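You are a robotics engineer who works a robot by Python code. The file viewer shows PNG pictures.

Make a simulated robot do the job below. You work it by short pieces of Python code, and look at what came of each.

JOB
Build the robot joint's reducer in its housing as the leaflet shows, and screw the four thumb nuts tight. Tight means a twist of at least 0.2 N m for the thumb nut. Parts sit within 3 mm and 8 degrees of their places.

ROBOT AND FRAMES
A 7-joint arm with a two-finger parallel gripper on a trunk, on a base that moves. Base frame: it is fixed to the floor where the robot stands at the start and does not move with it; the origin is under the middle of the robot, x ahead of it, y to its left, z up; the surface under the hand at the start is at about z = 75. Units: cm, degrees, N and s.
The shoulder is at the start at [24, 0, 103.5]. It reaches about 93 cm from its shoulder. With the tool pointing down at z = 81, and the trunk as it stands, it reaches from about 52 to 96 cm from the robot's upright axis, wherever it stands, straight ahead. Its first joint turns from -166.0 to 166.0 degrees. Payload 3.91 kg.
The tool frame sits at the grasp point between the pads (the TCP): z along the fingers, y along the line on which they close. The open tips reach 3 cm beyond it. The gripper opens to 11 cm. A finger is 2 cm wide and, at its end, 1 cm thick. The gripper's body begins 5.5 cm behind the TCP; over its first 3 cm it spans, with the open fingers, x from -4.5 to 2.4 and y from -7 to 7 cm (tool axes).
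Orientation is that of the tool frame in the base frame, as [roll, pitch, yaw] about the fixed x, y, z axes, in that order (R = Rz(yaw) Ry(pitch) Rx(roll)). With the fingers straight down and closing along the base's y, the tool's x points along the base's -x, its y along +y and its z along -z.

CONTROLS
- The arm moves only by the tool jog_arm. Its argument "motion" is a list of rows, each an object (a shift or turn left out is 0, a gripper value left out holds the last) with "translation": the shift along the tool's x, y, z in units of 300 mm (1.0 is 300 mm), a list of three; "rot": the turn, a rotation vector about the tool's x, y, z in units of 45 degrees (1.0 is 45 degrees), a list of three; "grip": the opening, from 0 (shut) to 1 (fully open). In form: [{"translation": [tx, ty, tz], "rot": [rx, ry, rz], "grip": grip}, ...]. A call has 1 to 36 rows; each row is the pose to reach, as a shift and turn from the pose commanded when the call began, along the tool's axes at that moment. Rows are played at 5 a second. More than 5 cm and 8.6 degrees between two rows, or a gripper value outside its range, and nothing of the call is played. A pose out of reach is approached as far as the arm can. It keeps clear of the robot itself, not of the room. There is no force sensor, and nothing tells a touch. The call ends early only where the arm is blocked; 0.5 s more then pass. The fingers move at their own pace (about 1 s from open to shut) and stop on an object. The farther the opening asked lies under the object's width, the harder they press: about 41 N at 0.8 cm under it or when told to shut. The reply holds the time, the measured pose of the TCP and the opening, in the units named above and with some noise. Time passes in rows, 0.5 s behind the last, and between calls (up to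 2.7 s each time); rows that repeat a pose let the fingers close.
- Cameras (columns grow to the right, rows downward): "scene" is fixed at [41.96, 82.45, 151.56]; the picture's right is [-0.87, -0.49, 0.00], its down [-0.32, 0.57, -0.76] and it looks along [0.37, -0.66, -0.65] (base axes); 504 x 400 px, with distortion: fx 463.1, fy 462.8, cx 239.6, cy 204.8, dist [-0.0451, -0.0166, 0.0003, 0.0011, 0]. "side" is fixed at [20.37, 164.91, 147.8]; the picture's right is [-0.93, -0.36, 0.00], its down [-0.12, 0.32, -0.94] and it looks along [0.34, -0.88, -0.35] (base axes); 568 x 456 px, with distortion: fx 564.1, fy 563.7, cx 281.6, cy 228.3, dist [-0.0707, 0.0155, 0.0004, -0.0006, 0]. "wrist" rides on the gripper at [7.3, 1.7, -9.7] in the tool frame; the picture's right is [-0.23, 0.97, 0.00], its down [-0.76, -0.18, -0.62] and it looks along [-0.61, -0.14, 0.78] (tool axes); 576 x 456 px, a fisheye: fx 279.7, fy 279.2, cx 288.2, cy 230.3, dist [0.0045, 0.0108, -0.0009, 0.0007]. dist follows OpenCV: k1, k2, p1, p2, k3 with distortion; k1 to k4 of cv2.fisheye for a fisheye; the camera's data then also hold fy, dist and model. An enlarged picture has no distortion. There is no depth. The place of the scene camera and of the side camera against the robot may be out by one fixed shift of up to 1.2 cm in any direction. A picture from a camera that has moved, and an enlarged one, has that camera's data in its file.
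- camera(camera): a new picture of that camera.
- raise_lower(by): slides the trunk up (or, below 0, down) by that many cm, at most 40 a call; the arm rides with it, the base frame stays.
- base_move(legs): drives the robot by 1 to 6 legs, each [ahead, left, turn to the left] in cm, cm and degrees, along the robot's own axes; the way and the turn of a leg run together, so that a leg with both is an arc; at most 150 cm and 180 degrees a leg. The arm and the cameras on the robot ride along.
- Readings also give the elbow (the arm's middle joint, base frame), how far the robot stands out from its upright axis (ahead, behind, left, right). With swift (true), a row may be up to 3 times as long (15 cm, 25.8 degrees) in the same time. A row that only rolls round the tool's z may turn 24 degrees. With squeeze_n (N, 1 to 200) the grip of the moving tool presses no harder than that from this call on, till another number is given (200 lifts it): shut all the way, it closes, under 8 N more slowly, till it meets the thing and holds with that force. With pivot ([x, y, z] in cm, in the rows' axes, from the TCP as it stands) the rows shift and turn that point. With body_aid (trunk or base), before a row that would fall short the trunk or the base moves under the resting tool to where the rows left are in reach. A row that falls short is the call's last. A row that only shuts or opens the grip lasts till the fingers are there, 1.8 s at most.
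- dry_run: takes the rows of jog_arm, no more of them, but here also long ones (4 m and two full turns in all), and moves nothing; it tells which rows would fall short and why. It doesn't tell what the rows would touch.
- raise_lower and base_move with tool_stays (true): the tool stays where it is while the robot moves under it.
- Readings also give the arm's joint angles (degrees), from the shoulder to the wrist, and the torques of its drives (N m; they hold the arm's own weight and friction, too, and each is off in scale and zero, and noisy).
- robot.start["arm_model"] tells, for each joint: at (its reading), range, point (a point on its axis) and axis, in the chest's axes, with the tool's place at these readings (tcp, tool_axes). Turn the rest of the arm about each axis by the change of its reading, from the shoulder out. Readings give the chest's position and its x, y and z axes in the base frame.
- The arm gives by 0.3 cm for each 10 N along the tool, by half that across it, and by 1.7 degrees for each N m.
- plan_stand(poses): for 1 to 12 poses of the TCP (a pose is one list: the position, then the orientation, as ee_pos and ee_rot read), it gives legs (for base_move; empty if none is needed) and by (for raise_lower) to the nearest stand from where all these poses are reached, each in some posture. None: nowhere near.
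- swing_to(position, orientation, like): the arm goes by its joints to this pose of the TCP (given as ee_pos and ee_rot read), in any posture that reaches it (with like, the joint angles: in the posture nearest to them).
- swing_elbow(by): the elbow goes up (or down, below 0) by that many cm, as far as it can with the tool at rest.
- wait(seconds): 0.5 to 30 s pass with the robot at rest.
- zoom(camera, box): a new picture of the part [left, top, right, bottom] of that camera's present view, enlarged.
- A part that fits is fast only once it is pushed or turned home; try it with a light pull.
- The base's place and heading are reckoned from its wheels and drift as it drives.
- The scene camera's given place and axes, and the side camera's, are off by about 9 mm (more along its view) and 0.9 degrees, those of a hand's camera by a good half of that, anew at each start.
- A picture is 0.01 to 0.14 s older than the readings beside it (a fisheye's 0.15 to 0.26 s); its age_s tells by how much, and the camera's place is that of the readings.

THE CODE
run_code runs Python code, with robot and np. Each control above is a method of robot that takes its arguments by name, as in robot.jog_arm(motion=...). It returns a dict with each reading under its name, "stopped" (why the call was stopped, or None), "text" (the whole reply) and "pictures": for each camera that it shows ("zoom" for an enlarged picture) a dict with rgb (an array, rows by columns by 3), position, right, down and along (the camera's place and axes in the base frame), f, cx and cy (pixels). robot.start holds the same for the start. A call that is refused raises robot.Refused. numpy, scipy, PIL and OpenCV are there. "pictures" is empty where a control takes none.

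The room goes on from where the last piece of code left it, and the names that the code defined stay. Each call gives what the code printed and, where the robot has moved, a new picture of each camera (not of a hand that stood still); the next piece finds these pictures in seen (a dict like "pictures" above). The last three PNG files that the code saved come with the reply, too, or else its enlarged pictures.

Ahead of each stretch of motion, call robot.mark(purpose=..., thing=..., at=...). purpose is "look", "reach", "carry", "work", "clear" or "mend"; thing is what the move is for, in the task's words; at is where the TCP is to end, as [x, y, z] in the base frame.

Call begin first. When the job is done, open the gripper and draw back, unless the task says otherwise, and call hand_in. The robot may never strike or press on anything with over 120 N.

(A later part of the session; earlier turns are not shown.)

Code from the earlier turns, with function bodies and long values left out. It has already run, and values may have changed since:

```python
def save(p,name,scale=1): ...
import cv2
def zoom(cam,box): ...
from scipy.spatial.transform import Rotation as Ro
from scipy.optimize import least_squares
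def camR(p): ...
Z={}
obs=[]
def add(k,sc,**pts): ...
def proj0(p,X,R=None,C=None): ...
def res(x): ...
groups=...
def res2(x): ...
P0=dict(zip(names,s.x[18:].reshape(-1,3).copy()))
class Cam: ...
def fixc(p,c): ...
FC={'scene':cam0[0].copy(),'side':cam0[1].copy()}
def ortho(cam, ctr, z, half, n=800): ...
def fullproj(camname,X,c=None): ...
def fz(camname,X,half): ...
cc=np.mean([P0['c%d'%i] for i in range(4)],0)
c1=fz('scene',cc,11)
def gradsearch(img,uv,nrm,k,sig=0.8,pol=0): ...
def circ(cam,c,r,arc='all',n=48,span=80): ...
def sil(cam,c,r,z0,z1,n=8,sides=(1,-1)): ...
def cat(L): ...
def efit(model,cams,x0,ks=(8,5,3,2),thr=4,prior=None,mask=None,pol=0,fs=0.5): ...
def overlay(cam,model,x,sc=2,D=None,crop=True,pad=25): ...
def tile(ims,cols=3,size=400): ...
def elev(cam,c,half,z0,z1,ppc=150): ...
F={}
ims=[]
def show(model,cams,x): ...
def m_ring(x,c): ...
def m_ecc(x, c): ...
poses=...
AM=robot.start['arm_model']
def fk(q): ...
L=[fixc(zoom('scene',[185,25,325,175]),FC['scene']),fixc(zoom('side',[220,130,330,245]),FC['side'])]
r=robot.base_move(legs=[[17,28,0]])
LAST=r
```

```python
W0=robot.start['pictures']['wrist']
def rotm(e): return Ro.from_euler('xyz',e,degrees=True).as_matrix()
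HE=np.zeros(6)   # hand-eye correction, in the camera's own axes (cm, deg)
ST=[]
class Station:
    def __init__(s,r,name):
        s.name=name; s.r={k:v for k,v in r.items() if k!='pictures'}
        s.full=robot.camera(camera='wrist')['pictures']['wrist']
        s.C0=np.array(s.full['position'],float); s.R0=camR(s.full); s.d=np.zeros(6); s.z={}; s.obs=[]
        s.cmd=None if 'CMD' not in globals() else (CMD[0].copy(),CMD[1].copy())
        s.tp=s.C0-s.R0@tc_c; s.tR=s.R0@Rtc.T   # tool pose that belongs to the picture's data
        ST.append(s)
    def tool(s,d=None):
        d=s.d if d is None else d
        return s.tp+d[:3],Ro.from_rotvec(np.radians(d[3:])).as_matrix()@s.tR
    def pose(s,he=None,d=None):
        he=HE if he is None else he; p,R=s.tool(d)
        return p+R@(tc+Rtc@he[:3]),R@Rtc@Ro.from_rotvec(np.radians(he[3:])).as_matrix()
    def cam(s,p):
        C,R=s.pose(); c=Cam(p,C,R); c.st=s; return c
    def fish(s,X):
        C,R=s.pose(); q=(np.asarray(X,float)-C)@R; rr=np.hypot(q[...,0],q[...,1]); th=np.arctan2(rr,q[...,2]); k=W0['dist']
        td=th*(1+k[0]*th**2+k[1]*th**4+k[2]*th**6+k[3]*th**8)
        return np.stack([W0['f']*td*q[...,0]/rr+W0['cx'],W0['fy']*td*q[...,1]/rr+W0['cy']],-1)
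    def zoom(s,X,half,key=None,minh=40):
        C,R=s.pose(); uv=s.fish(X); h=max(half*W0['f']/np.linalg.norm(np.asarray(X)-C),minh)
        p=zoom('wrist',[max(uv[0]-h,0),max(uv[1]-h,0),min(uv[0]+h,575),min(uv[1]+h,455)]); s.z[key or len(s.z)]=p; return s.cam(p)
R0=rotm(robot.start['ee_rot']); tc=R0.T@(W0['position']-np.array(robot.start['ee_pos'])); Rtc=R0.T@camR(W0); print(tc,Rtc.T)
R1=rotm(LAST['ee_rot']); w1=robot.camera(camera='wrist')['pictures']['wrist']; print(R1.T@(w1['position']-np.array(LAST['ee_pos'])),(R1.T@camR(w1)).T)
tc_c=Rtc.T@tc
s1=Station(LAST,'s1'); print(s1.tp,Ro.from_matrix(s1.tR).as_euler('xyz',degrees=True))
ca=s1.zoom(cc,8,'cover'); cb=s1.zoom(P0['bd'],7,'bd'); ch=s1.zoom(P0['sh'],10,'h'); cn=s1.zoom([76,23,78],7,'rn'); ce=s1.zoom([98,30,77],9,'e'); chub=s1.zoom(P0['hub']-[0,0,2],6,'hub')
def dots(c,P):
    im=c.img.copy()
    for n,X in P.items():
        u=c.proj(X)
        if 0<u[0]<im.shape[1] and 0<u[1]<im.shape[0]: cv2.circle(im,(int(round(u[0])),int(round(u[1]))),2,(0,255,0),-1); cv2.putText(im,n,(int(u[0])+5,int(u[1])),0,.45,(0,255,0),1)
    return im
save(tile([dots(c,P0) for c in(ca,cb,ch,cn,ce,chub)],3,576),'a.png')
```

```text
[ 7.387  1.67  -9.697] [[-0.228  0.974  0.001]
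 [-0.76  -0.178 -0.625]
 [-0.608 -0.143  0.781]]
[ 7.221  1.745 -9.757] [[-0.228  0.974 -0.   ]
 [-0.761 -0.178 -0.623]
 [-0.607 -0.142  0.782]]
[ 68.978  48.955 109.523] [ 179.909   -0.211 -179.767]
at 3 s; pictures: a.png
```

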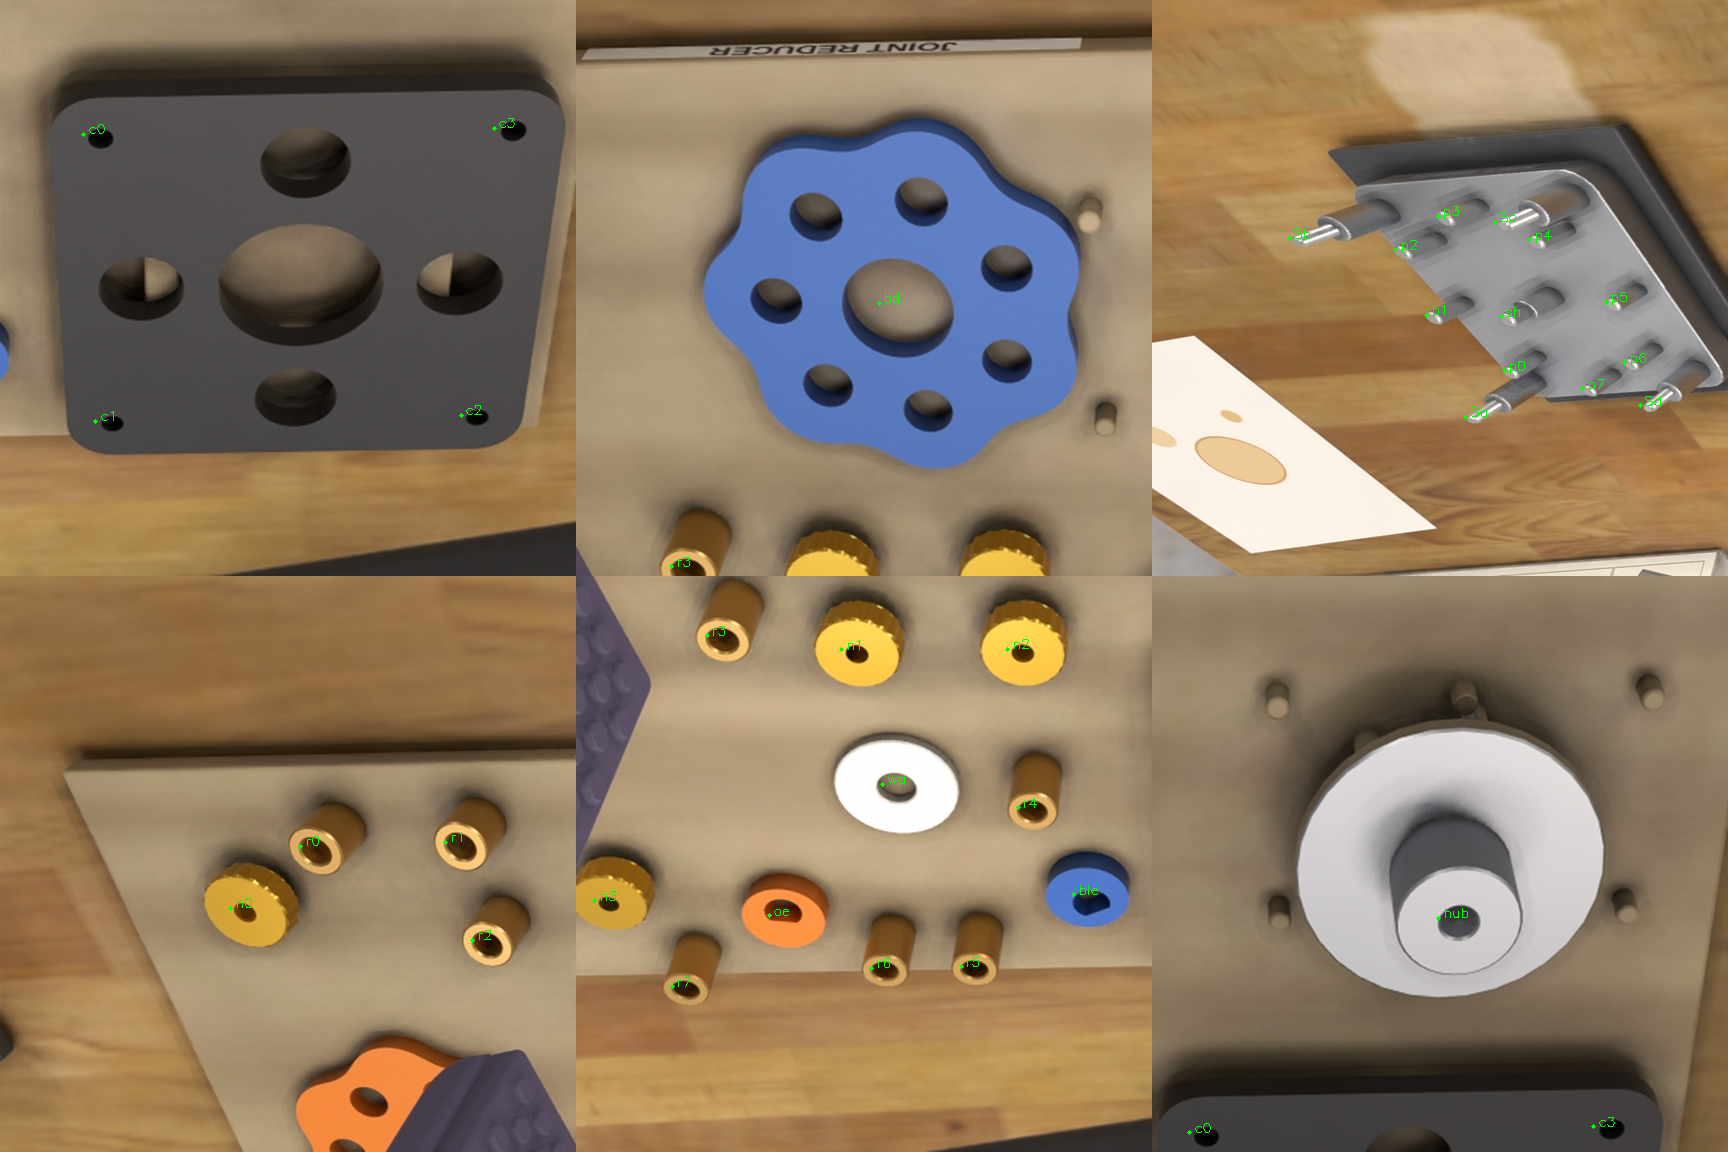

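```python
tc=np.array([7.3,1.7,-9.72]); tc_c=Rtc.T@tc
s1.tp=s1.C0-s1.R0@tc_c
def coarse(cam,model,x,rad):
    X,T,N=model(x,cam); uv=cam.proj(X); t=cam.proj(X+T*1e-3)-uv; t/=np.linalg.norm(t,axis=1,keepdims=True); nr=np.stack([t[:,1],-t[:,0]],-1)
    if not hasattr(cam,'g'):
        im=cv2.GaussianBlur(cam.img.astype(np.float32),(0,0),1.3); cam.g=(cv2.Sobel(im,-1,1,0)/8,cv2.Sobel(im,-1,0,1)/8)
    c=np.array(x[:3],float); u0=cam.proj(c); K=int(np.ceil(max(np.linalg.norm(cam.proj(c+[rad,0,0])-u0),np.linalg.norm(cam.proj(c+[0,rad,0])-u0))))
    stp=max(1,K//20); sh=np.arange(-K,K+1,stp); du,dv=np.meshgrid(sh,sh)
    U=(uv[None,:,0]+du.reshape(-1,1)).astype(np.float32); V=(uv[None,:,1]+dv.reshape(-1,1)).astype(np.float32)
    g=cv2.remap(cam.g[0],U,V,cv2.INTER_LINEAR)*nr[None,:,0,None]+cv2.remap(cam.g[1],U,V,cv2.INTER_LINEAR)*nr[None,:,1,None]
    sc=np.sqrt(np.linalg.norm(g,axis=-1)).sum(1); i=sc.argmax()
    x=np.array(x,float); x[:2]=cam.hit(u0+[du.ravel()[i],dv.ravel()[i]],x[2])[:2]; return x
def M_hole(r): return lambda x,c: circ(c,x[:3],r)
def M_roller(x,c):
    p=np.array(x[:3]); return cat([circ(c,p-[0,0,.04],.43),circ(c,p-[0,0,.02],.77,'far',span=75),sil(c,p,.79,p[2]-1.5,p[2]-.3)])
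def M_pin(x,c):
    p=np.array(x[:3]); return cat([circ(c,p-[0,0,.05],.36,'far',span=60,n=32),sil(c,p,.395,p[2]-1.3,p[2]-.2)])
def M_shaft(x,c):
    p=np.array(x[:3]); return cat([circ(c,p-[0,0,.05],.36,'far',span=60,n=32),sil(c,p,.395,p[2]-.7,p[2]-.2)])
def M_stud(x,c):
    p=np.array(x[:3]); return cat([circ(c,p,.19,'far',span=60,n=24),sil(c,p,.28,p[2]-1.,p[2]-.3,n=4),sil(c,p,.69,p[2]-3.8,p[2]-2.1)])
def M_nut(x,c): return cat([circ(c,x[:3],.333),circ(c,x[:3],1.204,'far',span=60)])
def M_wash(x,c): return cat([circ(c,np.array(x[:3])-[0,0,.02],.632),circ(c,np.array(x[:3])-[0,0,.02],1.975,'far')])
def MOD(n):
    if n in('od','bd'): return M_hole(1.41)
    if n in('oe','ble'): return M_hole(1.385)
    if n=='wa': return M_wash
    if n=='sh': return M_shaft
    if n=='hub': return M_hole(.46)
    if n=='be': return lambda x,c: cat([circ(c,x[:3],1.75),circ(c,x[:3],2.1)])
    return {'r':M_roller,'p':M_pin,'S':M_stud,'n':M_nut,'c':M_hole(.34)}[n[0]]
P={k:v.copy() for k,v in P0.items()}; P['be']=np.array([96.825,14.622,77.33])
def meas(cam,n,rad=0.3,X0=None,model=None,ks=(4,3,2),keep=True,mask=None):
    X0=P[n] if X0 is None else np.array(X0,float); m=model or MOD(n); z=X0[2]
    x=coarse(cam,m,X0,rad) if rad else X0
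    mm=lambda y,c:m([y[0],y[1],z],c)
    y=efit(mm,[cam],x[:2],ks=ks,mask=mask); X=np.array([y[0],y[1],z])
    if keep: ims.append(overlay(cam,mm,y,pad=10)); cv2.putText(ims[-1],n,(2,14),0,.55,(255,0,0),2)
    return X
def addobs(st,cam,n,X,sig=None):
    d=(X-cam.C)@cam.R; dist=np.linalg.norm(d)
    sig=sig or ({'p':.015,'S':.02,'s':.015,'r':.012}.get(n[0],.008)+dist*1.5e-4)
    st.obs.append((n,d/dist,sig))
ims=[]; s1.obs=[]
for c,ns in[(ca,['c0','c1','c2','c3']),(cb,['bd']),(cn,['n0','r0','r1','r2']),(ce,['r3','r4','r5','r6','r7','n1','n2','n3','wa','oe','ble']),(chub,['hub']),(ch,['p1','p2','p3','p4','p5','p6','p7','sh','Sb','Sc','Sd'])]:
    c=s1.cam(c.p)
    for n in ns:
        X=meas(c,n,.3,P[n]+[.1,.5,0]); print(n,X-P[n],efit.q,end=' | '); addobs(s1,c,n,X)
save(tile(ims,8,200),'a.png')
```

```text
c0 [0.257 0.414 0.   ] (0.12, 48, 48) | c1 [0.23  0.468 0.   ] (0.19, 48, 48) | c2 [0.219 0.459 0.   ] (0.22, 48, 48) | c3 [0.223 0.496 0.   ] (0.14, 48, 48) | bd [0.262 0.406 0.   ] (0.24, 48, 48) | n0 [0.238 0.348 0.   ] (0.12, 72, 72) | r0 [0.257 0.348 0.   ] (0.36, 69, 88) | r1 [0.243 0.373 0.   ] (0.33, 68, 88) | r2 [0.243 0.384 0.   ] (0.34, 67, 88) | r3 [0.258 0.37  0.   ] (0.39, 69, 88) | r4 [0.247 0.391 0.   ] (0.44, 66, 88) | r5 [0.251 0.39  0.   ] (0.28, 81, 88) | r6 [0.245 0.383 0.   ] (0.31, 77, 88) | r7 [0.262 0.391 0.   ] (0.39, 76, 88) | n1 [0.259 0.378 0.   ] (0.19, 72, 72) | n2 [0.251 0.39  0.   ] (0.19, 72, 72) | n3 [0.248 0.382 0.   ] (0.21, 68, 72) | wa [0.248 0.377 0.   ] (0.1, 72, 72) | oe [0.239 0.415 0.   ] (0.13, 48, 48) | ble [0.251 0.394 0.   ] (0.07, 48, 48) | hub [0.221 0.457 0.   ] (0.92, 27, 48) | p1 [0.287 0.101 0.   ] (0.13, 31, 32) | p2 [0.181 0.816 0.   ] (0.3, 20, 32) | p3 [-0.094  0.832  0.   ] (0.49, 15, 32) | p4 [0.036 0.834 0.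   ] (1.25, 13, 32) | p5 [0.117 0.859 0.   ] (0.29, 25, 32) | p6 [0.073 0.851 0.   ] (0.22, 27, 32) | p7 [0.069 0.86  0.   ] (0.15, 28, 32) | sh [0.13  0.842 0.   ] (0.52, 22, 32) | Sb [0.22  0.545 0.   ] (0.36, 29, 36) | Sc [0.231 0.635 0.   ] (0.28, 29, 36) | Sd [0.286 0.236 0.   ] (0.11, 31, 36) |
at 3 s; pictures: a.png
```

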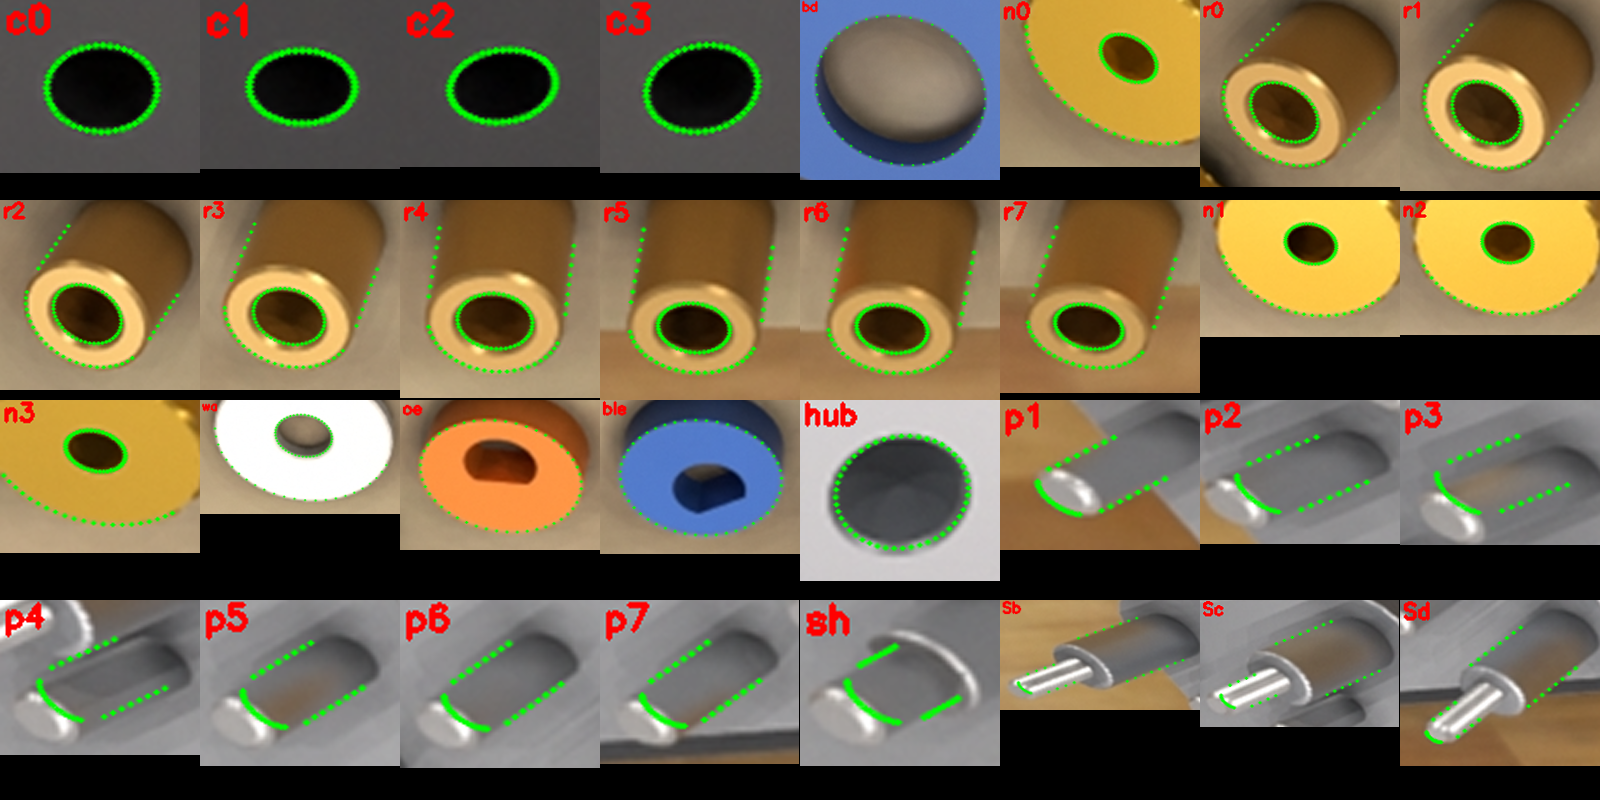

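```python
s1.obs=[o for o in s1.obs if o[0][0] not in 'pSs' and o[0]!='hub']
for k in P: P[k]=P[k]+[.25,.38,0]
P['be']=np.array([96.825+.25,14.622+.38,77.33])
def Rdown(yaw): return rotm([180,0,yaw])
def yawof(R): return np.degrees(np.arctan2(R[1,0],R[0,0]))%360
CMD=[np.array([68.87,48.9,109.5]),Rdown(180.2)]; GRIP=[11.0]; LOG=[]
def send(poses,grips,**kw):
    global LAST
    rows=[]
    for (p,R),g in zip(poses,grips):
        row={'translation':[float(v) for v in CMD[1].T@(p-CMD[0])/30],'rot':[float(v) for v in np.degrees(Ro.from_matrix(CMD[1].T@R).as_rotvec())/45]}
        if g is not None: row['grip']=float(np.clip(g/11.0,0,1))
        rows.append(row)
    if kw.pop('dry',False):
        r=robot.dry_run(motion=rows); print(r['text']); return r
    r=robot.jog_arm(motion=rows,**kw); LAST=r
    CMD[0]=np.array(poses[-1][0],float); CMD[1]=poses[-1][1].copy()
    gl=[g for g in grips if g is not None]
    if gl: GRIP[0]=gl[-1]
    e=np.array(r['ee_pos'])-CMD[0]; er=np.degrees(Ro.from_matrix(rotm(r['ee_rot'])@CMD[1].T).as_rotvec())
    LOG.append((CMD[0].copy(),CMD[1].copy(),{k:v for k,v in r.items() if k!='pictures'}))
    print('t',r['time_s'],'rows',len(rows),'cmd',CMD[0],'yaw %.1f'%yawof(CMD[1]),'err',e,er,'open',r['opening'],'q',r['joint angles'],'tau',r['joint torques'],'chest z',r['chest position'][2],('STOPPED '+str(r['stopped'])+r['text']) if r['stopped'] else '')
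    return r
TILT=[np.eye(3)]
def path(wps,yaw=None,grip=None,vmax=4.0,v0=.8,v1=.5,acc=.8,rad=4.0,yspan=(0,1),gspan=(0,1),wmax=7.5,R1=None):
    # rounded polyline from the commanded pose through wps; speeds in cm per row
    pts=[CMD[0]]+[np.array(w,float) for w in wps]; D=[pts[0]]
    rads=rad if np.ndim(rad) else [rad]*len(pts)
    for i in range(1,len(pts)-1):
        a,b,c=pts[i-1],pts[i],pts[i+1]; la,lc=np.linalg.norm(a-b),np.linalg.norm(c-b)
        ra=min(rads[i-1],la*(.5 if i>1 else .9)); rc=min(rads[i-1],lc*(.5 if i<len(pts)-2 else .9))
        A=b+(a-b)/max(la,1e-9)*ra; Cc=b+(c-b)/max(lc,1e-9)*rc
        for t in np.linspace(0,1,15): D.append((1-t)**2*A+2*t*(1-t)*b+t*t*Cc)
    D.append(pts[-1]); D=np.array(D); s_=np.r_[0,np.cumsum(np.linalg.norm(np.diff(D,axis=0),axis=1))]; Lt=s_[-1]
    Rg=R1 if R1 is not None else (CMD[1] if yaw is None else TILT[0]@Rdown(yaw))
    rv=Ro.from_matrix(Rg@CMD[1].T).as_rotvec(); ang=np.degrees(np.linalg.norm(rv))
    ss=np.linspace(0,Lt,400); v=np.minimum(vmax,np.minimum(np.sqrt(v0**2+2*acc*ss),np.sqrt(v1**2+2*acc*(Lt-ss))))
    tt=np.r_[0,np.cumsum(np.diff(ss)/(.5*(v[1:]+v[:-1])))]; n=max(1,int(np.ceil(tt[-1])))
    sm=lambda u:(lambda w:.5*w+.5*(3*w*w-2*w**3))(np.clip(u,0,1))
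    while True:
        sr=np.interp(np.arange(1,n+1)/n*tt[-1],tt,ss); u=np.arange(1,n+1)/n
        fr=sm((u-yspan[0])/(yspan[1]-yspan[0]))
        if np.max(np.diff(np.r_[0,fr]))*ang<=wmax: break
        n+=1
    poses=[(np.array([np.interp(q,s_,D[:,k]) for k in range(3)]),Ro.from_rotvec(rv*f).as_matrix()@CMD[1]) for q,f in zip(sr,fr)]
    if grip is None: grips=[None]*n
    else: grips=[None if ui<=gspan[0] else GRIP[0]+(grip-GRIP[0])*float(np.clip((ui-gspan[0])/(gspan[1]-gspan[0]),0,1)) for ui in u]
    return poses,grips
def go(wps,yaw=None,grip=None,kw={},**k):
    po,gr=path(wps,yaw,grip,**k)
    while len(po)>36:
        send(po[:36],gr[:36],**kw); po,gr=po[36:],gr[36:]
    return send(po,gr,**kw)
RAD={'r':.8,'n':1.27,'oe':1.4,'ble':1.4,'wa':2.0,'be':2.35,'od':4.9,'bd':4.9,'hub':3.75}
def radof(n): return RAD.get(n,RAD.get(n[0]))
onboard=['r%d'%i for i in range(8)]+['n%d'%i for i in range(4)]+['oe','ble','wa','be','od','bd','hub']
def clear(c,yaw,w,obst,th=1.0):
    R=Rdown(yaw); m=9
    for q,r_ in obst:
        d=R.T@(np.r_[q[:2],0]-np.r_[c[:2],0]); dx=max(abs(d[0])-1,0); y=abs(d[1]); dy=max(w/2-y,y-w/2-th,0); m=min(m,np.hypot(dx,dy)-r_)
    return m
def boardobs(n): return [(P[k],radof(k)) for k in onboard if k!=n]+[(P['c0']+t*(P['c1']-P['c0']),1.4) for t in np.linspace(0,1,12)]+[(P['c0']+t*(P['c3']-P['c0']),1.4) for t in np.linspace(0,1,12)]
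ys=[130,140,150,165,180,195,210,220,230,240]
print(ys)
for i in range(8): print(i,np.array([clear(P['r%d'%i],y,2.6,boardobs('r%d'%i)) for y in ys]).round(2))
```

```text
[130, 140, 150, 165, 180, 195, 210, 220, 230, 240]
0 [1.33 1.16 0.89 0.38 0.17 0.34 0.35 0.22 0.19 0.35]
1 [0.88 1.16 1.15 1.33 1.26 1.11 0.59 0.23 0.02 0.09]
2 [0.88 1.18 1.42 1.83 1.48 1.11 0.59 0.23 0.02 0.09]
3 [-0.01  0.09  0.19  0.13 -0.    0.31  0.86  1.18  1.42  1.68]
4 [0.34 0.12 0.06 0.22 0.22 0.06 0.22 0.49 0.85 1.22]
5 [ 0.09 -0.22 -0.22 -0.07 -0.13 -0.26  0.21  0.54  0.61  0.83]
6 [-0.13 -0.22 -0.22 -0.16 -0.13 -0.26  0.21  0.57  0.87  1.11]
7 [0.33 0.45 0.72 0.33 0.21 0.39 0.35 0.21 0.24 0.44]
at 3 s; pictures: none, as the robot has not moved
```

```python
t=P['r0']; robot.mark(purpose='reach',thing='roller 1',at=[float(t[0]),float(t[1]),80.1])
go([[t[0],t[1],89],[t[0],t[1],82.7]],yaw=146,grip=2.7,gspan=(0,.7),yspan=(0,.85),rad=5)
s2=Station(LAST,'s2'); print(s2.tp-CMD[0],np.degrees(Ro.from_matrix(s2.tR@CMD[1].T).as_rotvec()))
c=s2.zoom(P['r0'],3,'a'); save(dots(c,P),'a.png',1.5)
```

```text
t 6.4 rows 14 cmd [74.81  23.639 82.7  ] yaw 146.0 err [-0.    -0.179  0.02 ] [ 0.112  0.166 -0.1  ] open 2.72 q [75.6, 88.8, -90.3, 135.6, -90.9, 90.6, -85.8] tau [0.05, 11.48, 7.47, 0.34, -0.02, 0.12, 0.21] chest z 103.76 
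[-0.084 -0.161 -0.031] [ 0.304  0.135 -0.024]
at 6 s; pictures: scene, wrist, side, a.png
```

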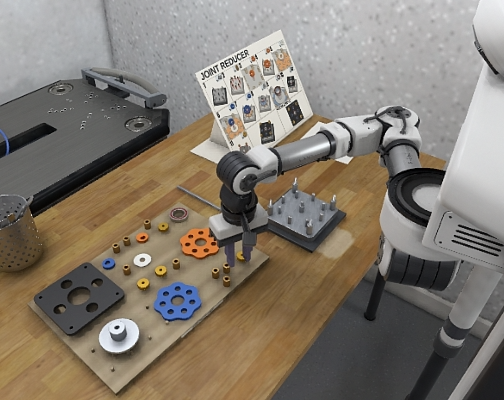

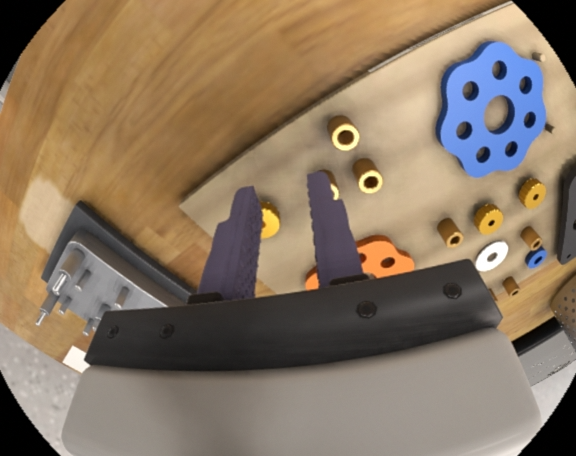

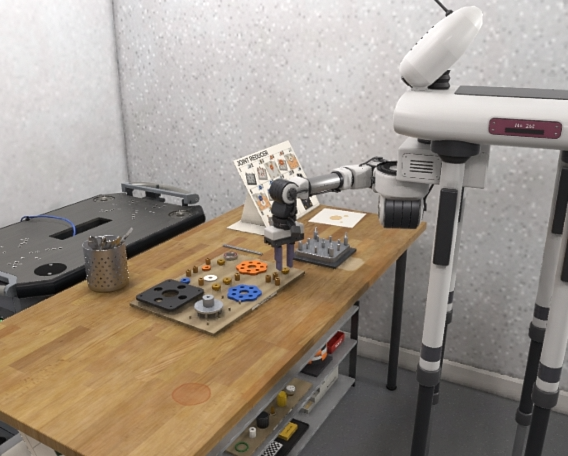

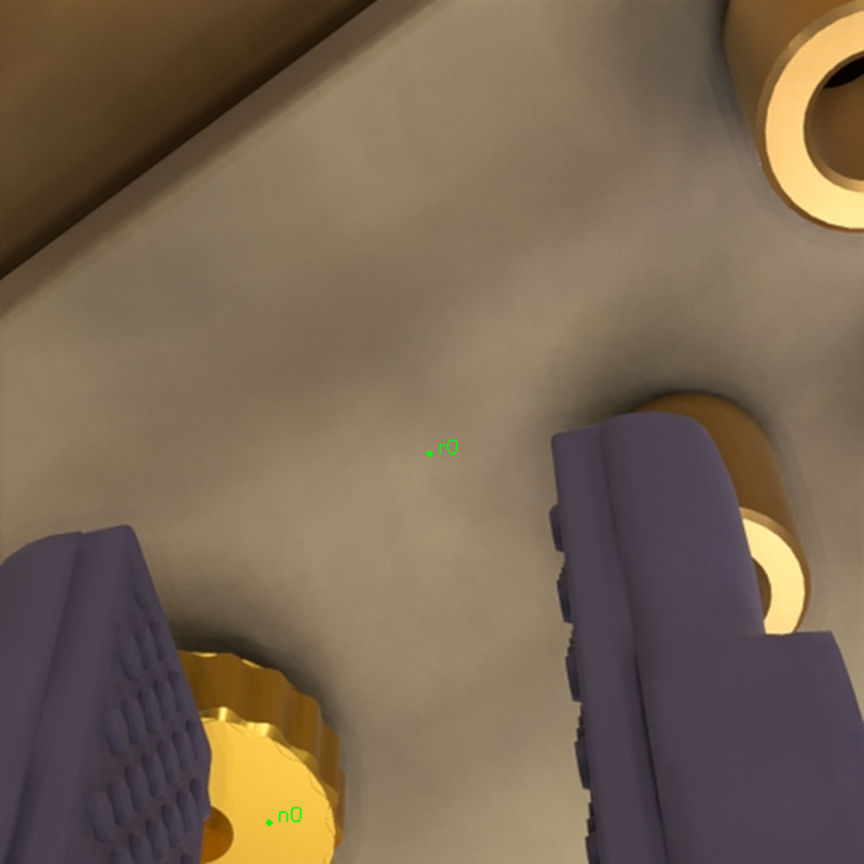

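```python
im=cv2.resize(s2.full['rgb'],None,fx=2,fy=2,interpolation=cv2.INTER_CUBIC)
for n,X in P.items():
    u=s2.fish(X)*2+.5; cv2.circle(im,(int(u[0]),int(u[1])),2,(0,255,0),-1); cv2.putText(im,n,(int(u[0])+5,int(u[1])),0,.45,(0,255,0),1)
save(im,'a.png')
print({k:v for k,v in c.p.items() if k!='rgb'},{k:v for k,v in s2.full.items() if k!='rgb'})
a=fz('scene',P0['r0']+[0,0,1],7); b=fz('side',P0['r0']+[0,0,1],7)
save(np.hstack([dots(a,P0),dots(b,P0)[:a.img.shape[0]]]),'b.png',1.5)
```

```text
{'position': array([69.65, 28.92, 92.43]), 'right': array([0.734, 0.679, 0.001]), 'down': array([ 0.532, -0.576,  0.621]), 'along': array([ 0.422, -0.455, -0.784]), 'f': 1446.5, 'cx': 269.2, 'cy': 583.7, 'age_s': 0.173} {'position': array([69.65, 28.92, 92.43]), 'right': array([0.734, 0.679, 0.001]), 'down': array([ 0.532, -0.576,  0.621]), 'along': array([ 0.422, -0.455, -0.784]), 'f': 279.7, 'cx': 288.2, 'cy': 230.3, 'fy': 279.2, 'dist': array([ 0.004,  0.011, -0.001,  0.001]), 'model': 'fisheye', 'age_s': 0.173}
at 6 s; pictures: a.png, b.png
```

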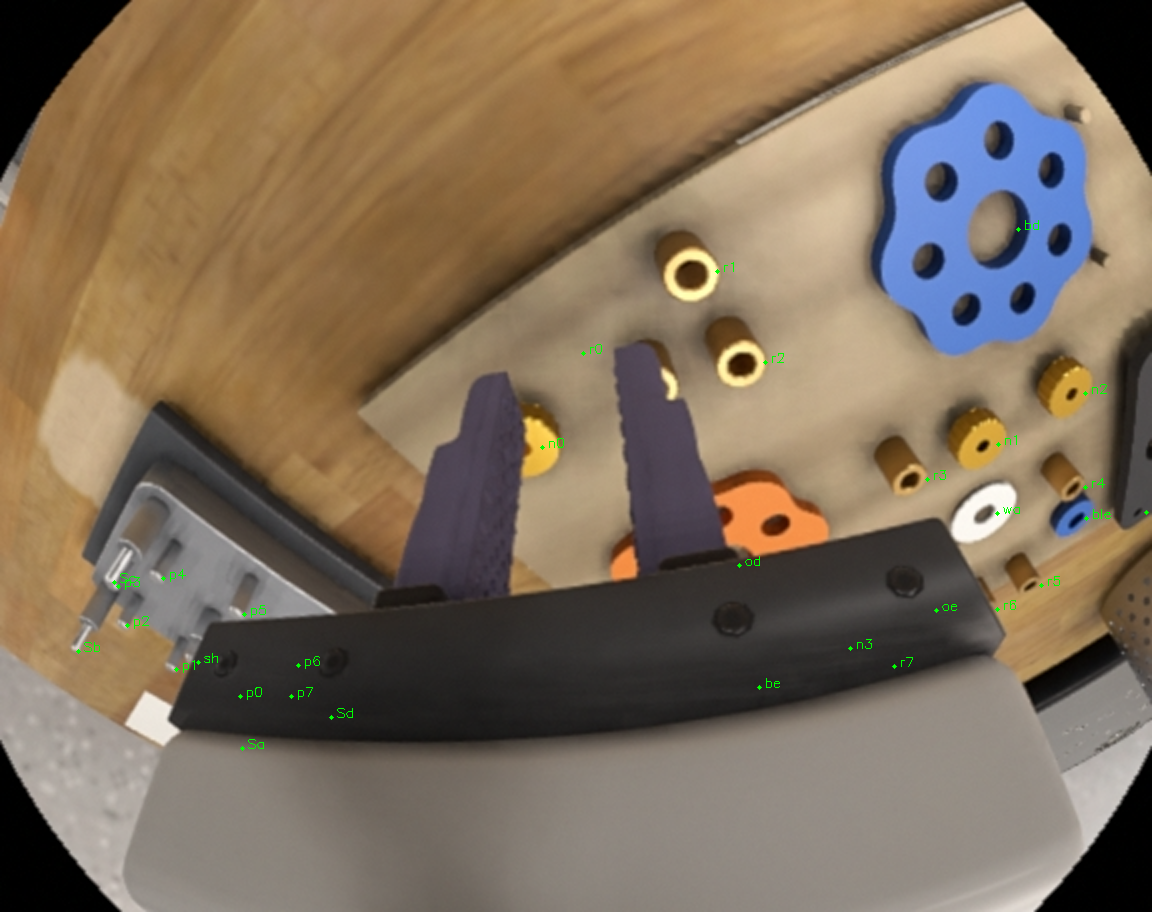

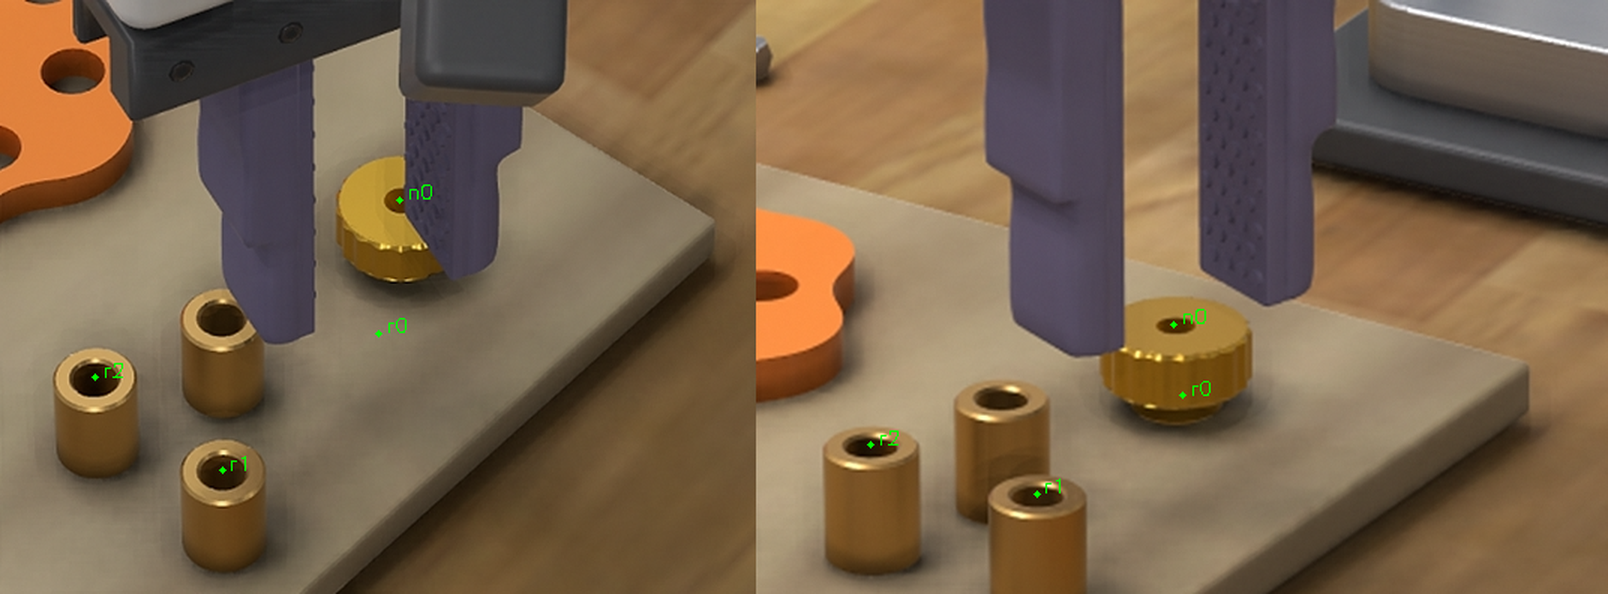

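```python
def tri(L):
    A=np.zeros((3,3)); b_=np.zeros(3)
    for c,uv in L:
        d=c.ray(np.array(uv,float)); M=np.eye(3)-np.outer(d,d); A+=M; b_+=M@c.C
    X=np.linalg.solve(A,b_); return X,[c.proj(X)-uv for c,uv in L]
f=lambda u,v,o=0:((u+.5)/1.5-.5-o,(v+.5)/1.5-.5)
print('roller',tri([(a,f(222,318)),(b,f(1001,397,504))]))
print('tip -y far corner',tri([(a,f(406,214)),(b,f(1200,268,504))]))
print('tip -y near corner',tri([(a,f(452,278)),(b,f(1266,304,504))]))
print('tip +y near corner',tri([(a,f(314,332)),(b,f(1123,350,504))]))
p_,R_=s2.tool(); print([p_+R_@v for v in([-1,-1.36,3],[1,-1.36,3],[1,1.36,3])])
al=fz('scene',[88,33,77],27); save(dots(al,P0),'a.png',2)
```

```text
roller (array([77.332, 24.374, 78.164]), [array([-0.205, -0.073]), array([0.241, 0.064])])
tip -y far corner (array([74.873, 21.615, 79.724]), [array([0.187, 0.062]), array([-0.218, -0.051])])
tip -y near corner (array([73.32 , 22.653, 79.751]), [array([0.27 , 0.087]), array([-0.314, -0.069])])
tip +y near corner (array([74.93 , 25.023, 79.676]), [array([0.442, 0.151]), array([-0.514, -0.126])])
[array([74.787, 21.807, 79.66 ]), array([73.129, 22.926, 79.67 ]), array([74.651, 25.181, 79.678])]
at 6 s; pictures: a.png
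```

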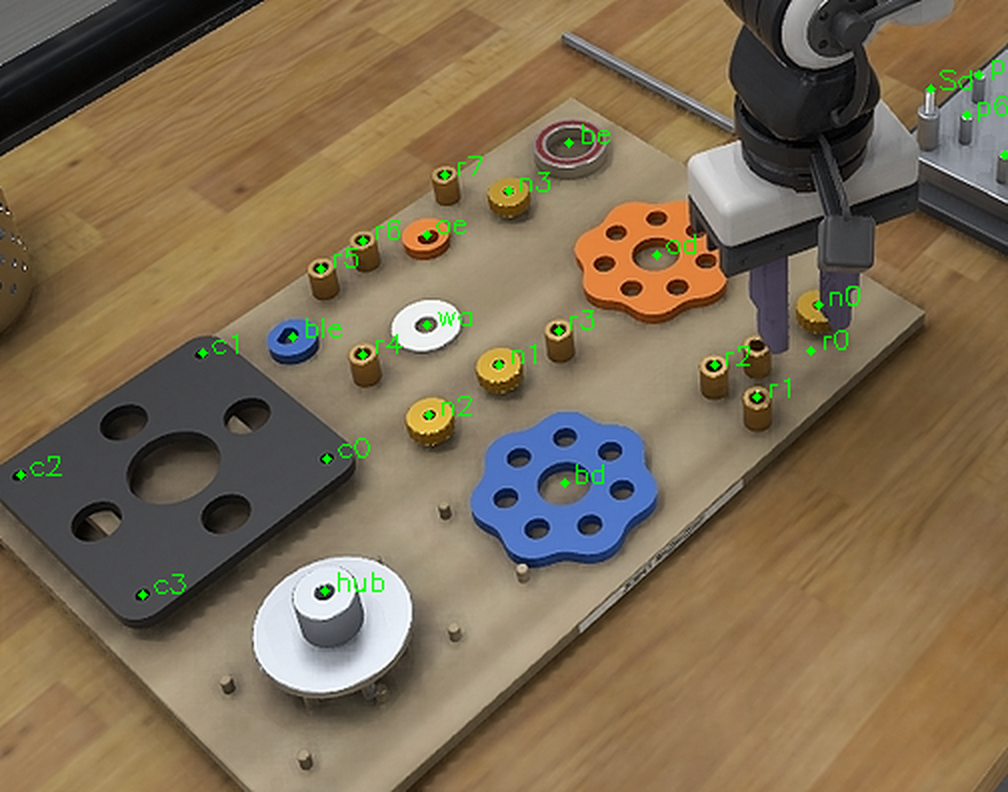

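```python
def occl(st,X,held=None,w=None):
    p,R=st.tool(); C,_=st.pose(); w=(st.r['opening'] if w is None else w)/2
    o=R.T@(C-p); d=(np.atleast_2d(X)-p)@R-o; hit=np.zeros(len(d),bool)
    B=[([-4.6,-7.1,-14],[2.5,7.1,-5.4])]
    for sg in(1,-1):
        for x_,y0,y1,z0,z1 in[(1.1,w-.1,w+1.1,-5,3.08),(1.1,w,w+1.7,-5,.6),(1.4,w-.15,w+1.8,-5.6,-3.9)]:
            ya,yb=sorted([sg*y0,sg*y1]); B.append(([-x_,ya,z0],[x_,yb,z1]))
    B+=held or getattr(st,'held',[])
    for lo,hi in B:
        with np.errstate(all='ignore'):
            t0=(np.array(lo)-o)/d; t1=(np.array(hi)-o)/d
        tn=np.minimum(t0,t1).max(1); tf=np.maximum(t0,t1).min(1); hit|=(tn<tf)&(tn<1)&(tf>0)
    return hit
def gmask(cam,uv,X): return ~occl(cam.st,X)*1.0
def combine(st):
    p1=st.C0-st.R0@tc_c; R1=st.R0@Rtc.T; p2=np.array(st.r['ee_pos']); R2=rotm(st.r['ee_rot'])
    st.tp=(p1+p2)/2; st.tR=Ro.from_matrix([R1,R2]).mean().as_matrix()
Rtc=camR(dict(right=[-.228,.9736,0],down=[-.7605,-.178,-.624],along=[-.6075,-.1425,.7814])); tc_c=Rtc.T@tc
for st in ST: combine(st)
# fixed-camera observations, measured automatically on the start pictures
FOBS=[]; ims=[]
for k,n,uv in obs:
    if k[0]=='w': continue
    cn_='scene' if k[0]=='s' else 'side'; c=fixc(Z[k],FC[cn_])
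    if n[0] in 'pSs' or n in('hub','be') or k=='s_all':
        if n=='be': continue
        d=c.ray(uv)@c.R; sig=.035 if k!='s_all' else .08
    else:
        X=meas(c,n,0,c.hit(uv,P0[n][2])); d=(X-c.C)@c.R; d/=np.linalg.norm(d); sig=.015
    FOBS.append((cn_,n,d,sig))
for n in('oe','ble'):
    for cn_,c in zip(('scene','side'),F[n]):
        X=meas(c,n,0,P0[n]); d=(X-c.C)@c.R; FOBS.append((cn_,n,d/np.linalg.norm(d),.015))
for cn_,c in(('scene',ca_:=c1),):
    for n in('c0','c1','c2','c3'):
        X=meas(c,n,0,P0[n]); d=(X-c.C)@c.R; FOBS.append((cn_,n,d/np.linalg.norm(d),.015))
for cn_,c,uv in(('scene',a,f(222,318)),('side',b,f(1001,397,504))):
    X=meas(c,'r0b',0,[77.332,24.374,78.16]); d=(X-c.C)@c.R; FOBS.append((cn_,'r0b',d/np.linalg.norm(d),.015))
P['r0b']=np.array([77.332+.25,24.374+.38,78.16]); groups[2].append('r0b')
from scipy.sparse import lil_matrix
def BA(sts=None,verbose=True):
    global HE
    sts=[s_ for s_ in (sts or ST) if len(s_.obs)>=2]
    nm=sorted({o[0] for s_ in sts for o in s_.obs}|{o[1] for o in FOBS}); ix={n:i for i,n in enumerate(nm)}; o_p=18+6*len(sts)
    x0=np.concatenate([HE,FC['scene'],FC['side']]+[s_.d for s_ in sts]+[P[n] for n in nm])
    blocks=[]
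    for j,cn_ in enumerate(('scene','side')):
        O=[o[1:] for o in FOBS if o[0]==cn_]; blocks.append((cn_,6+6*j,O))
    for j,s_ in enumerate(sts): blocks.append((s_,18+6*j,s_.obs))
    B=[]
    for who,off,O in blocks:
        d=np.array([o[1] for o in O]); e1=np.cross(d,[0,1,.001]); e1/=np.linalg.norm(e1,axis=1,keepdims=True); e2=np.cross(d,e1)
        B.append((who,off,np.array([ix[o[0]] for o in O]),e1,e2,np.array([o[2] for o in O])))
    G=[[ix[n] for n in g if n in ix] for g in groups]
    def fo(x):
        Q=x[o_p:].reshape(-1,3); out=[]
        for who,off,ii,e1,e2,sg in B:
            if isinstance(who,str):
                p=robot.start['pictures'][who]; C=p['position']+x[off:off+3]; R=Ro.from_rotvec(np.radians(x[off+3:off+6])).as_matrix()@camR(p)
            else: C,R=who.pose(x[:6],x[off:off+6])
            q=(Q[ii]-C)@R; out+=[(q*e1).sum(1)/sg,(q*e2).sum(1)/sg]
        return out
    def f_(x):
        Q=x[o_p:].reshape(-1,3); o=np.concatenate(fo(x)); o=np.sign(o)*np.sqrt(2*4*(np.sqrt(1+o*o/4)-1))
        out=[o,x[:6]/np.array([.4]*3+[.4]*3),x[6:18]/np.array(([.9]*3+[.6]*3)*2),x[18:o_p]/np.tile([.05]*3+[.09]*3,len(sts))]
        for g in G: out.append((Q[g,2]-Q[g,2].mean())/.004)
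        out.append((x[o_p:]-x0[o_p:])/5)
        return np.concatenate(out)
    so=least_squares(f_,x0,x_scale='jac'); x=so.x
    HE=x[:6].copy(); FC['scene']=x[6:12].copy(); FC['side']=x[12:18].copy()
    for j,s_ in enumerate(sts): s_.d=x[18+6*j:24+6*j].copy()
    for n in nm: P[n]=x[o_p+3*ix[n]:o_p+3*ix[n]+3].copy()
    if verbose:
        sd=np.sqrt(np.diag(np.linalg.inv(so.jac.T@so.jac)))
        print('HE',HE,'sd',sd[:6],'tool-axes shift',Rtc@HE[:3]); print(FC)
        o=fo(x)
        for j,(who,off,ii,*_) in enumerate(B):
            e=np.hypot(o[2*j],o[2*j+1]); print(who if isinstance(who,str) else (who.name,who.d),'n',len(e),'rms %.2f'%np.sqrt((e**2).mean()/2),[(nm[i],round(v,1)) for i,v in zip(ii,e) if v>3])
def pnp(st,prior=(.06,.1),names=None):
    O=[o for o in st.obs if names is None or o[0] in names]
    d=np.array([o[1] for o in O]); e1=np.cross(d,[0,1,.001]); e1/=np.linalg.norm(e1,axis=1,keepdims=True); e2=np.cross(d,e1); Q=np.array([P[o[0]] for o in O]); sg=np.array([o[2] for o in O])
    def fo(x):
        C,R=st.pose(None,x); q=(Q-C)@R; return np.r_[(q*e1).sum(1)/sg,(q*e2).sum(1)/sg]
    def f_(x):
        o=fo(x); return np.r_[np.sign(o)*np.sqrt(4*np.log1p(o*o/4)),x/np.repeat(prior,3)]
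    st.d=least_squares(lambda x:np.r_[fo(x)/3,x/np.repeat(prior,3)],st.d,loss='soft_l1').x
    st.d=least_squares(f_,st.d).x; e=np.hypot(*fo(st.d).reshape(2,-1))
    print(st.name,'d',st.d,'n',len(e),'rms %.2f'%np.sqrt((e**2).mean()/2),[(o[0],round(v,1)) for o,v in zip(O,e) if v>3])
# rough start for s2 from picks in the full picture
def unfish(uv):
    x=(uv[0]-W0['cx'])/W0['f']; y=(uv[1]-W0['cy'])/W0['fy']; td=np.hypot(x,y); th=td; k=W0['dist']
    for _ in range(10): th=td/(1+k[0]*th**2+k[1]*th**4+k[2]*th**6+k[3]*th**8)
    return np.array([np.sin(th)*x/td,np.sin(th)*y/td,np.cos(th)])
s2.obs=[(n,unfish((np.array(uv)-.5)/2),.06) for n,uv in dict(r1=(691,274),r2=(741,365),r3=(909,480),n1=(982,446),n2=(1071,394),bd=(999,229),wa=(985,515),Sb=(76,647)).items()]
BA()
s2.obs=[]; ims=[]
for n in['r1','r2','r3','n1','n2','wa','r4','bd']:
    c=s2.zoom(P[n],2,n); X=meas(c,n,.15,mask=gmask); print(n,X-P[n],efit.q); addobs(s2,c,n,X)
BA(); save(tile(ims,4,300),'a.png')
print({k:P[k] for k in('r0b','r1','r2','sh','p0','Sa')})
```

```text
HE [ 0.008 -0.639 -0.312  0.038 -0.13   0.091] sd [0.193 0.246 0.272 0.156 0.161 0.188] tool-axes shift [0.674 0.166 0.155]
{'scene': array([-0.656,  1.313,  1.53 , -0.493,  0.01 , -0.658]), 'side': array([-0.17 ,  1.037, -0.201,  0.054, -0.281, -0.175])}
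scene n 43 rms 0.46 []
side n 43 rms 0.43 []
('s1', array([-0.017, -0.027, -0.025,  0.008, -0.01 , -0.044])) n 20 rms 0.39 []
('s2', array([ 0.022,  0.021,  0.023, -0.006,  0.011,  0.037])) n 8 rms 0.32 []
r1 [ 0.047 -0.002  0.   ] (0.6, 63, 88)
r2 [ 0.064 -0.002  0.   ] (0.38, 66, 88)
r3 [ 0.069 -0.011  0.   ] (0.38, 79, 88)
n1 [0.086 0.01  0.   ] (0.05, 72, 72)
n2 [0.059 0.014 0.   ] (0.08, 71, 72)
wa [ 0.04  -0.021  0.   ] (0.31, 54, 72)
r4 [ 0.05  -0.013  0.   ] (0.33, 74, 88)
bd [0.047 0.018 0.   ] (0.52, 31, 48)
HE [-0.089 -0.727 -0.281  0.001 -0.077  0.158] sd [0.188 0.247 0.272 0.137 0.163 0.187] tool-axes shift [0.744 0.083 0.235]
{'scene': array([-0.681,  1.199,  1.425, -0.478, -0.014, -0.681]), 'side': array([-0.133,  0.826, -0.276,  0.065, -0.296, -0.194])}
scene n 43 rms 0.47 []
side n 43 rms 0.43 []
('s1', array([-0.016, -0.026, -0.02 , -0.042, -0.005, -0.046])) n 20 rms 0.37 []
('s2', array([ 0.019,  0.02 ,  0.016,  0.033, -0.027,  0.038])) n 8 rms 0.25 []
{'r0b': array([76.779, 24.582, 77.717]), 'r1': array([74.879, 27.858, 77.718]), 'r2': array([78.121, 27.058, 77.718]), 'sh': array([69.696, -0.3  , 80.587]), 'p0': array([72.932, -4.734, 79.616]), 'Sa': array([74.379, -6.691, 81.968])}
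at 6 s; pictures: a.png
```

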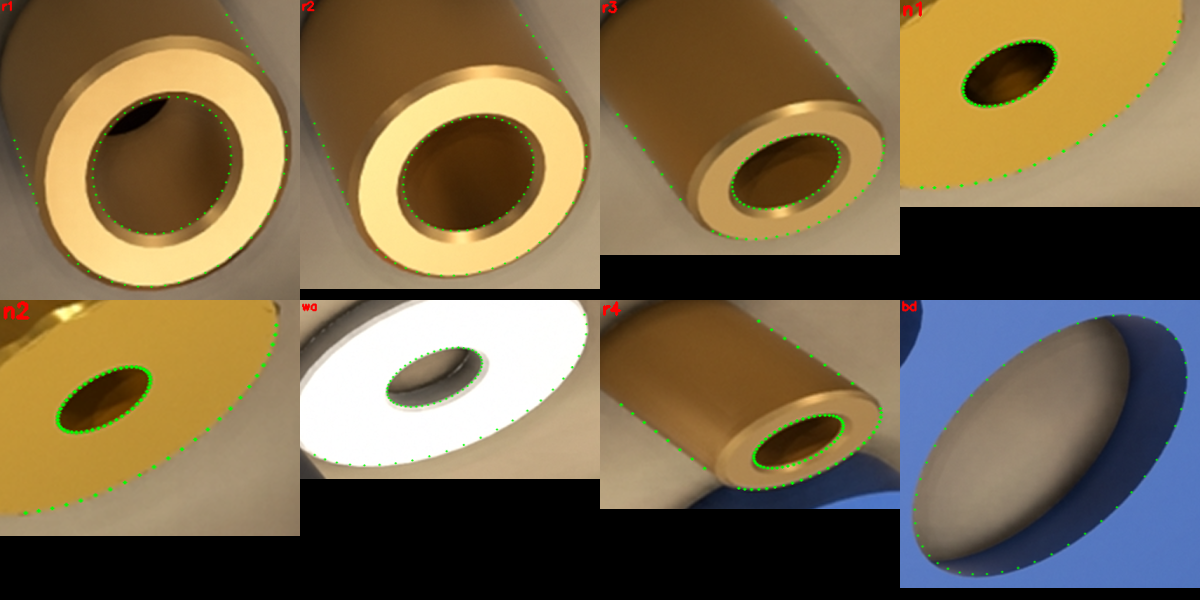

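```python
p_,R_=s2.tool()
c=s2.zoom(p_+R_@[0,0,3],2.9,'tips'); save(c.img,'a.png',2)
save(np.hstack([Z['w_f']['rgb'][240:400,340:420],Z['w_f']['rgb'][240:400,160:240]]),'b.png',6)
```

```text
at 6 s; pictures: a.png, b.png
```

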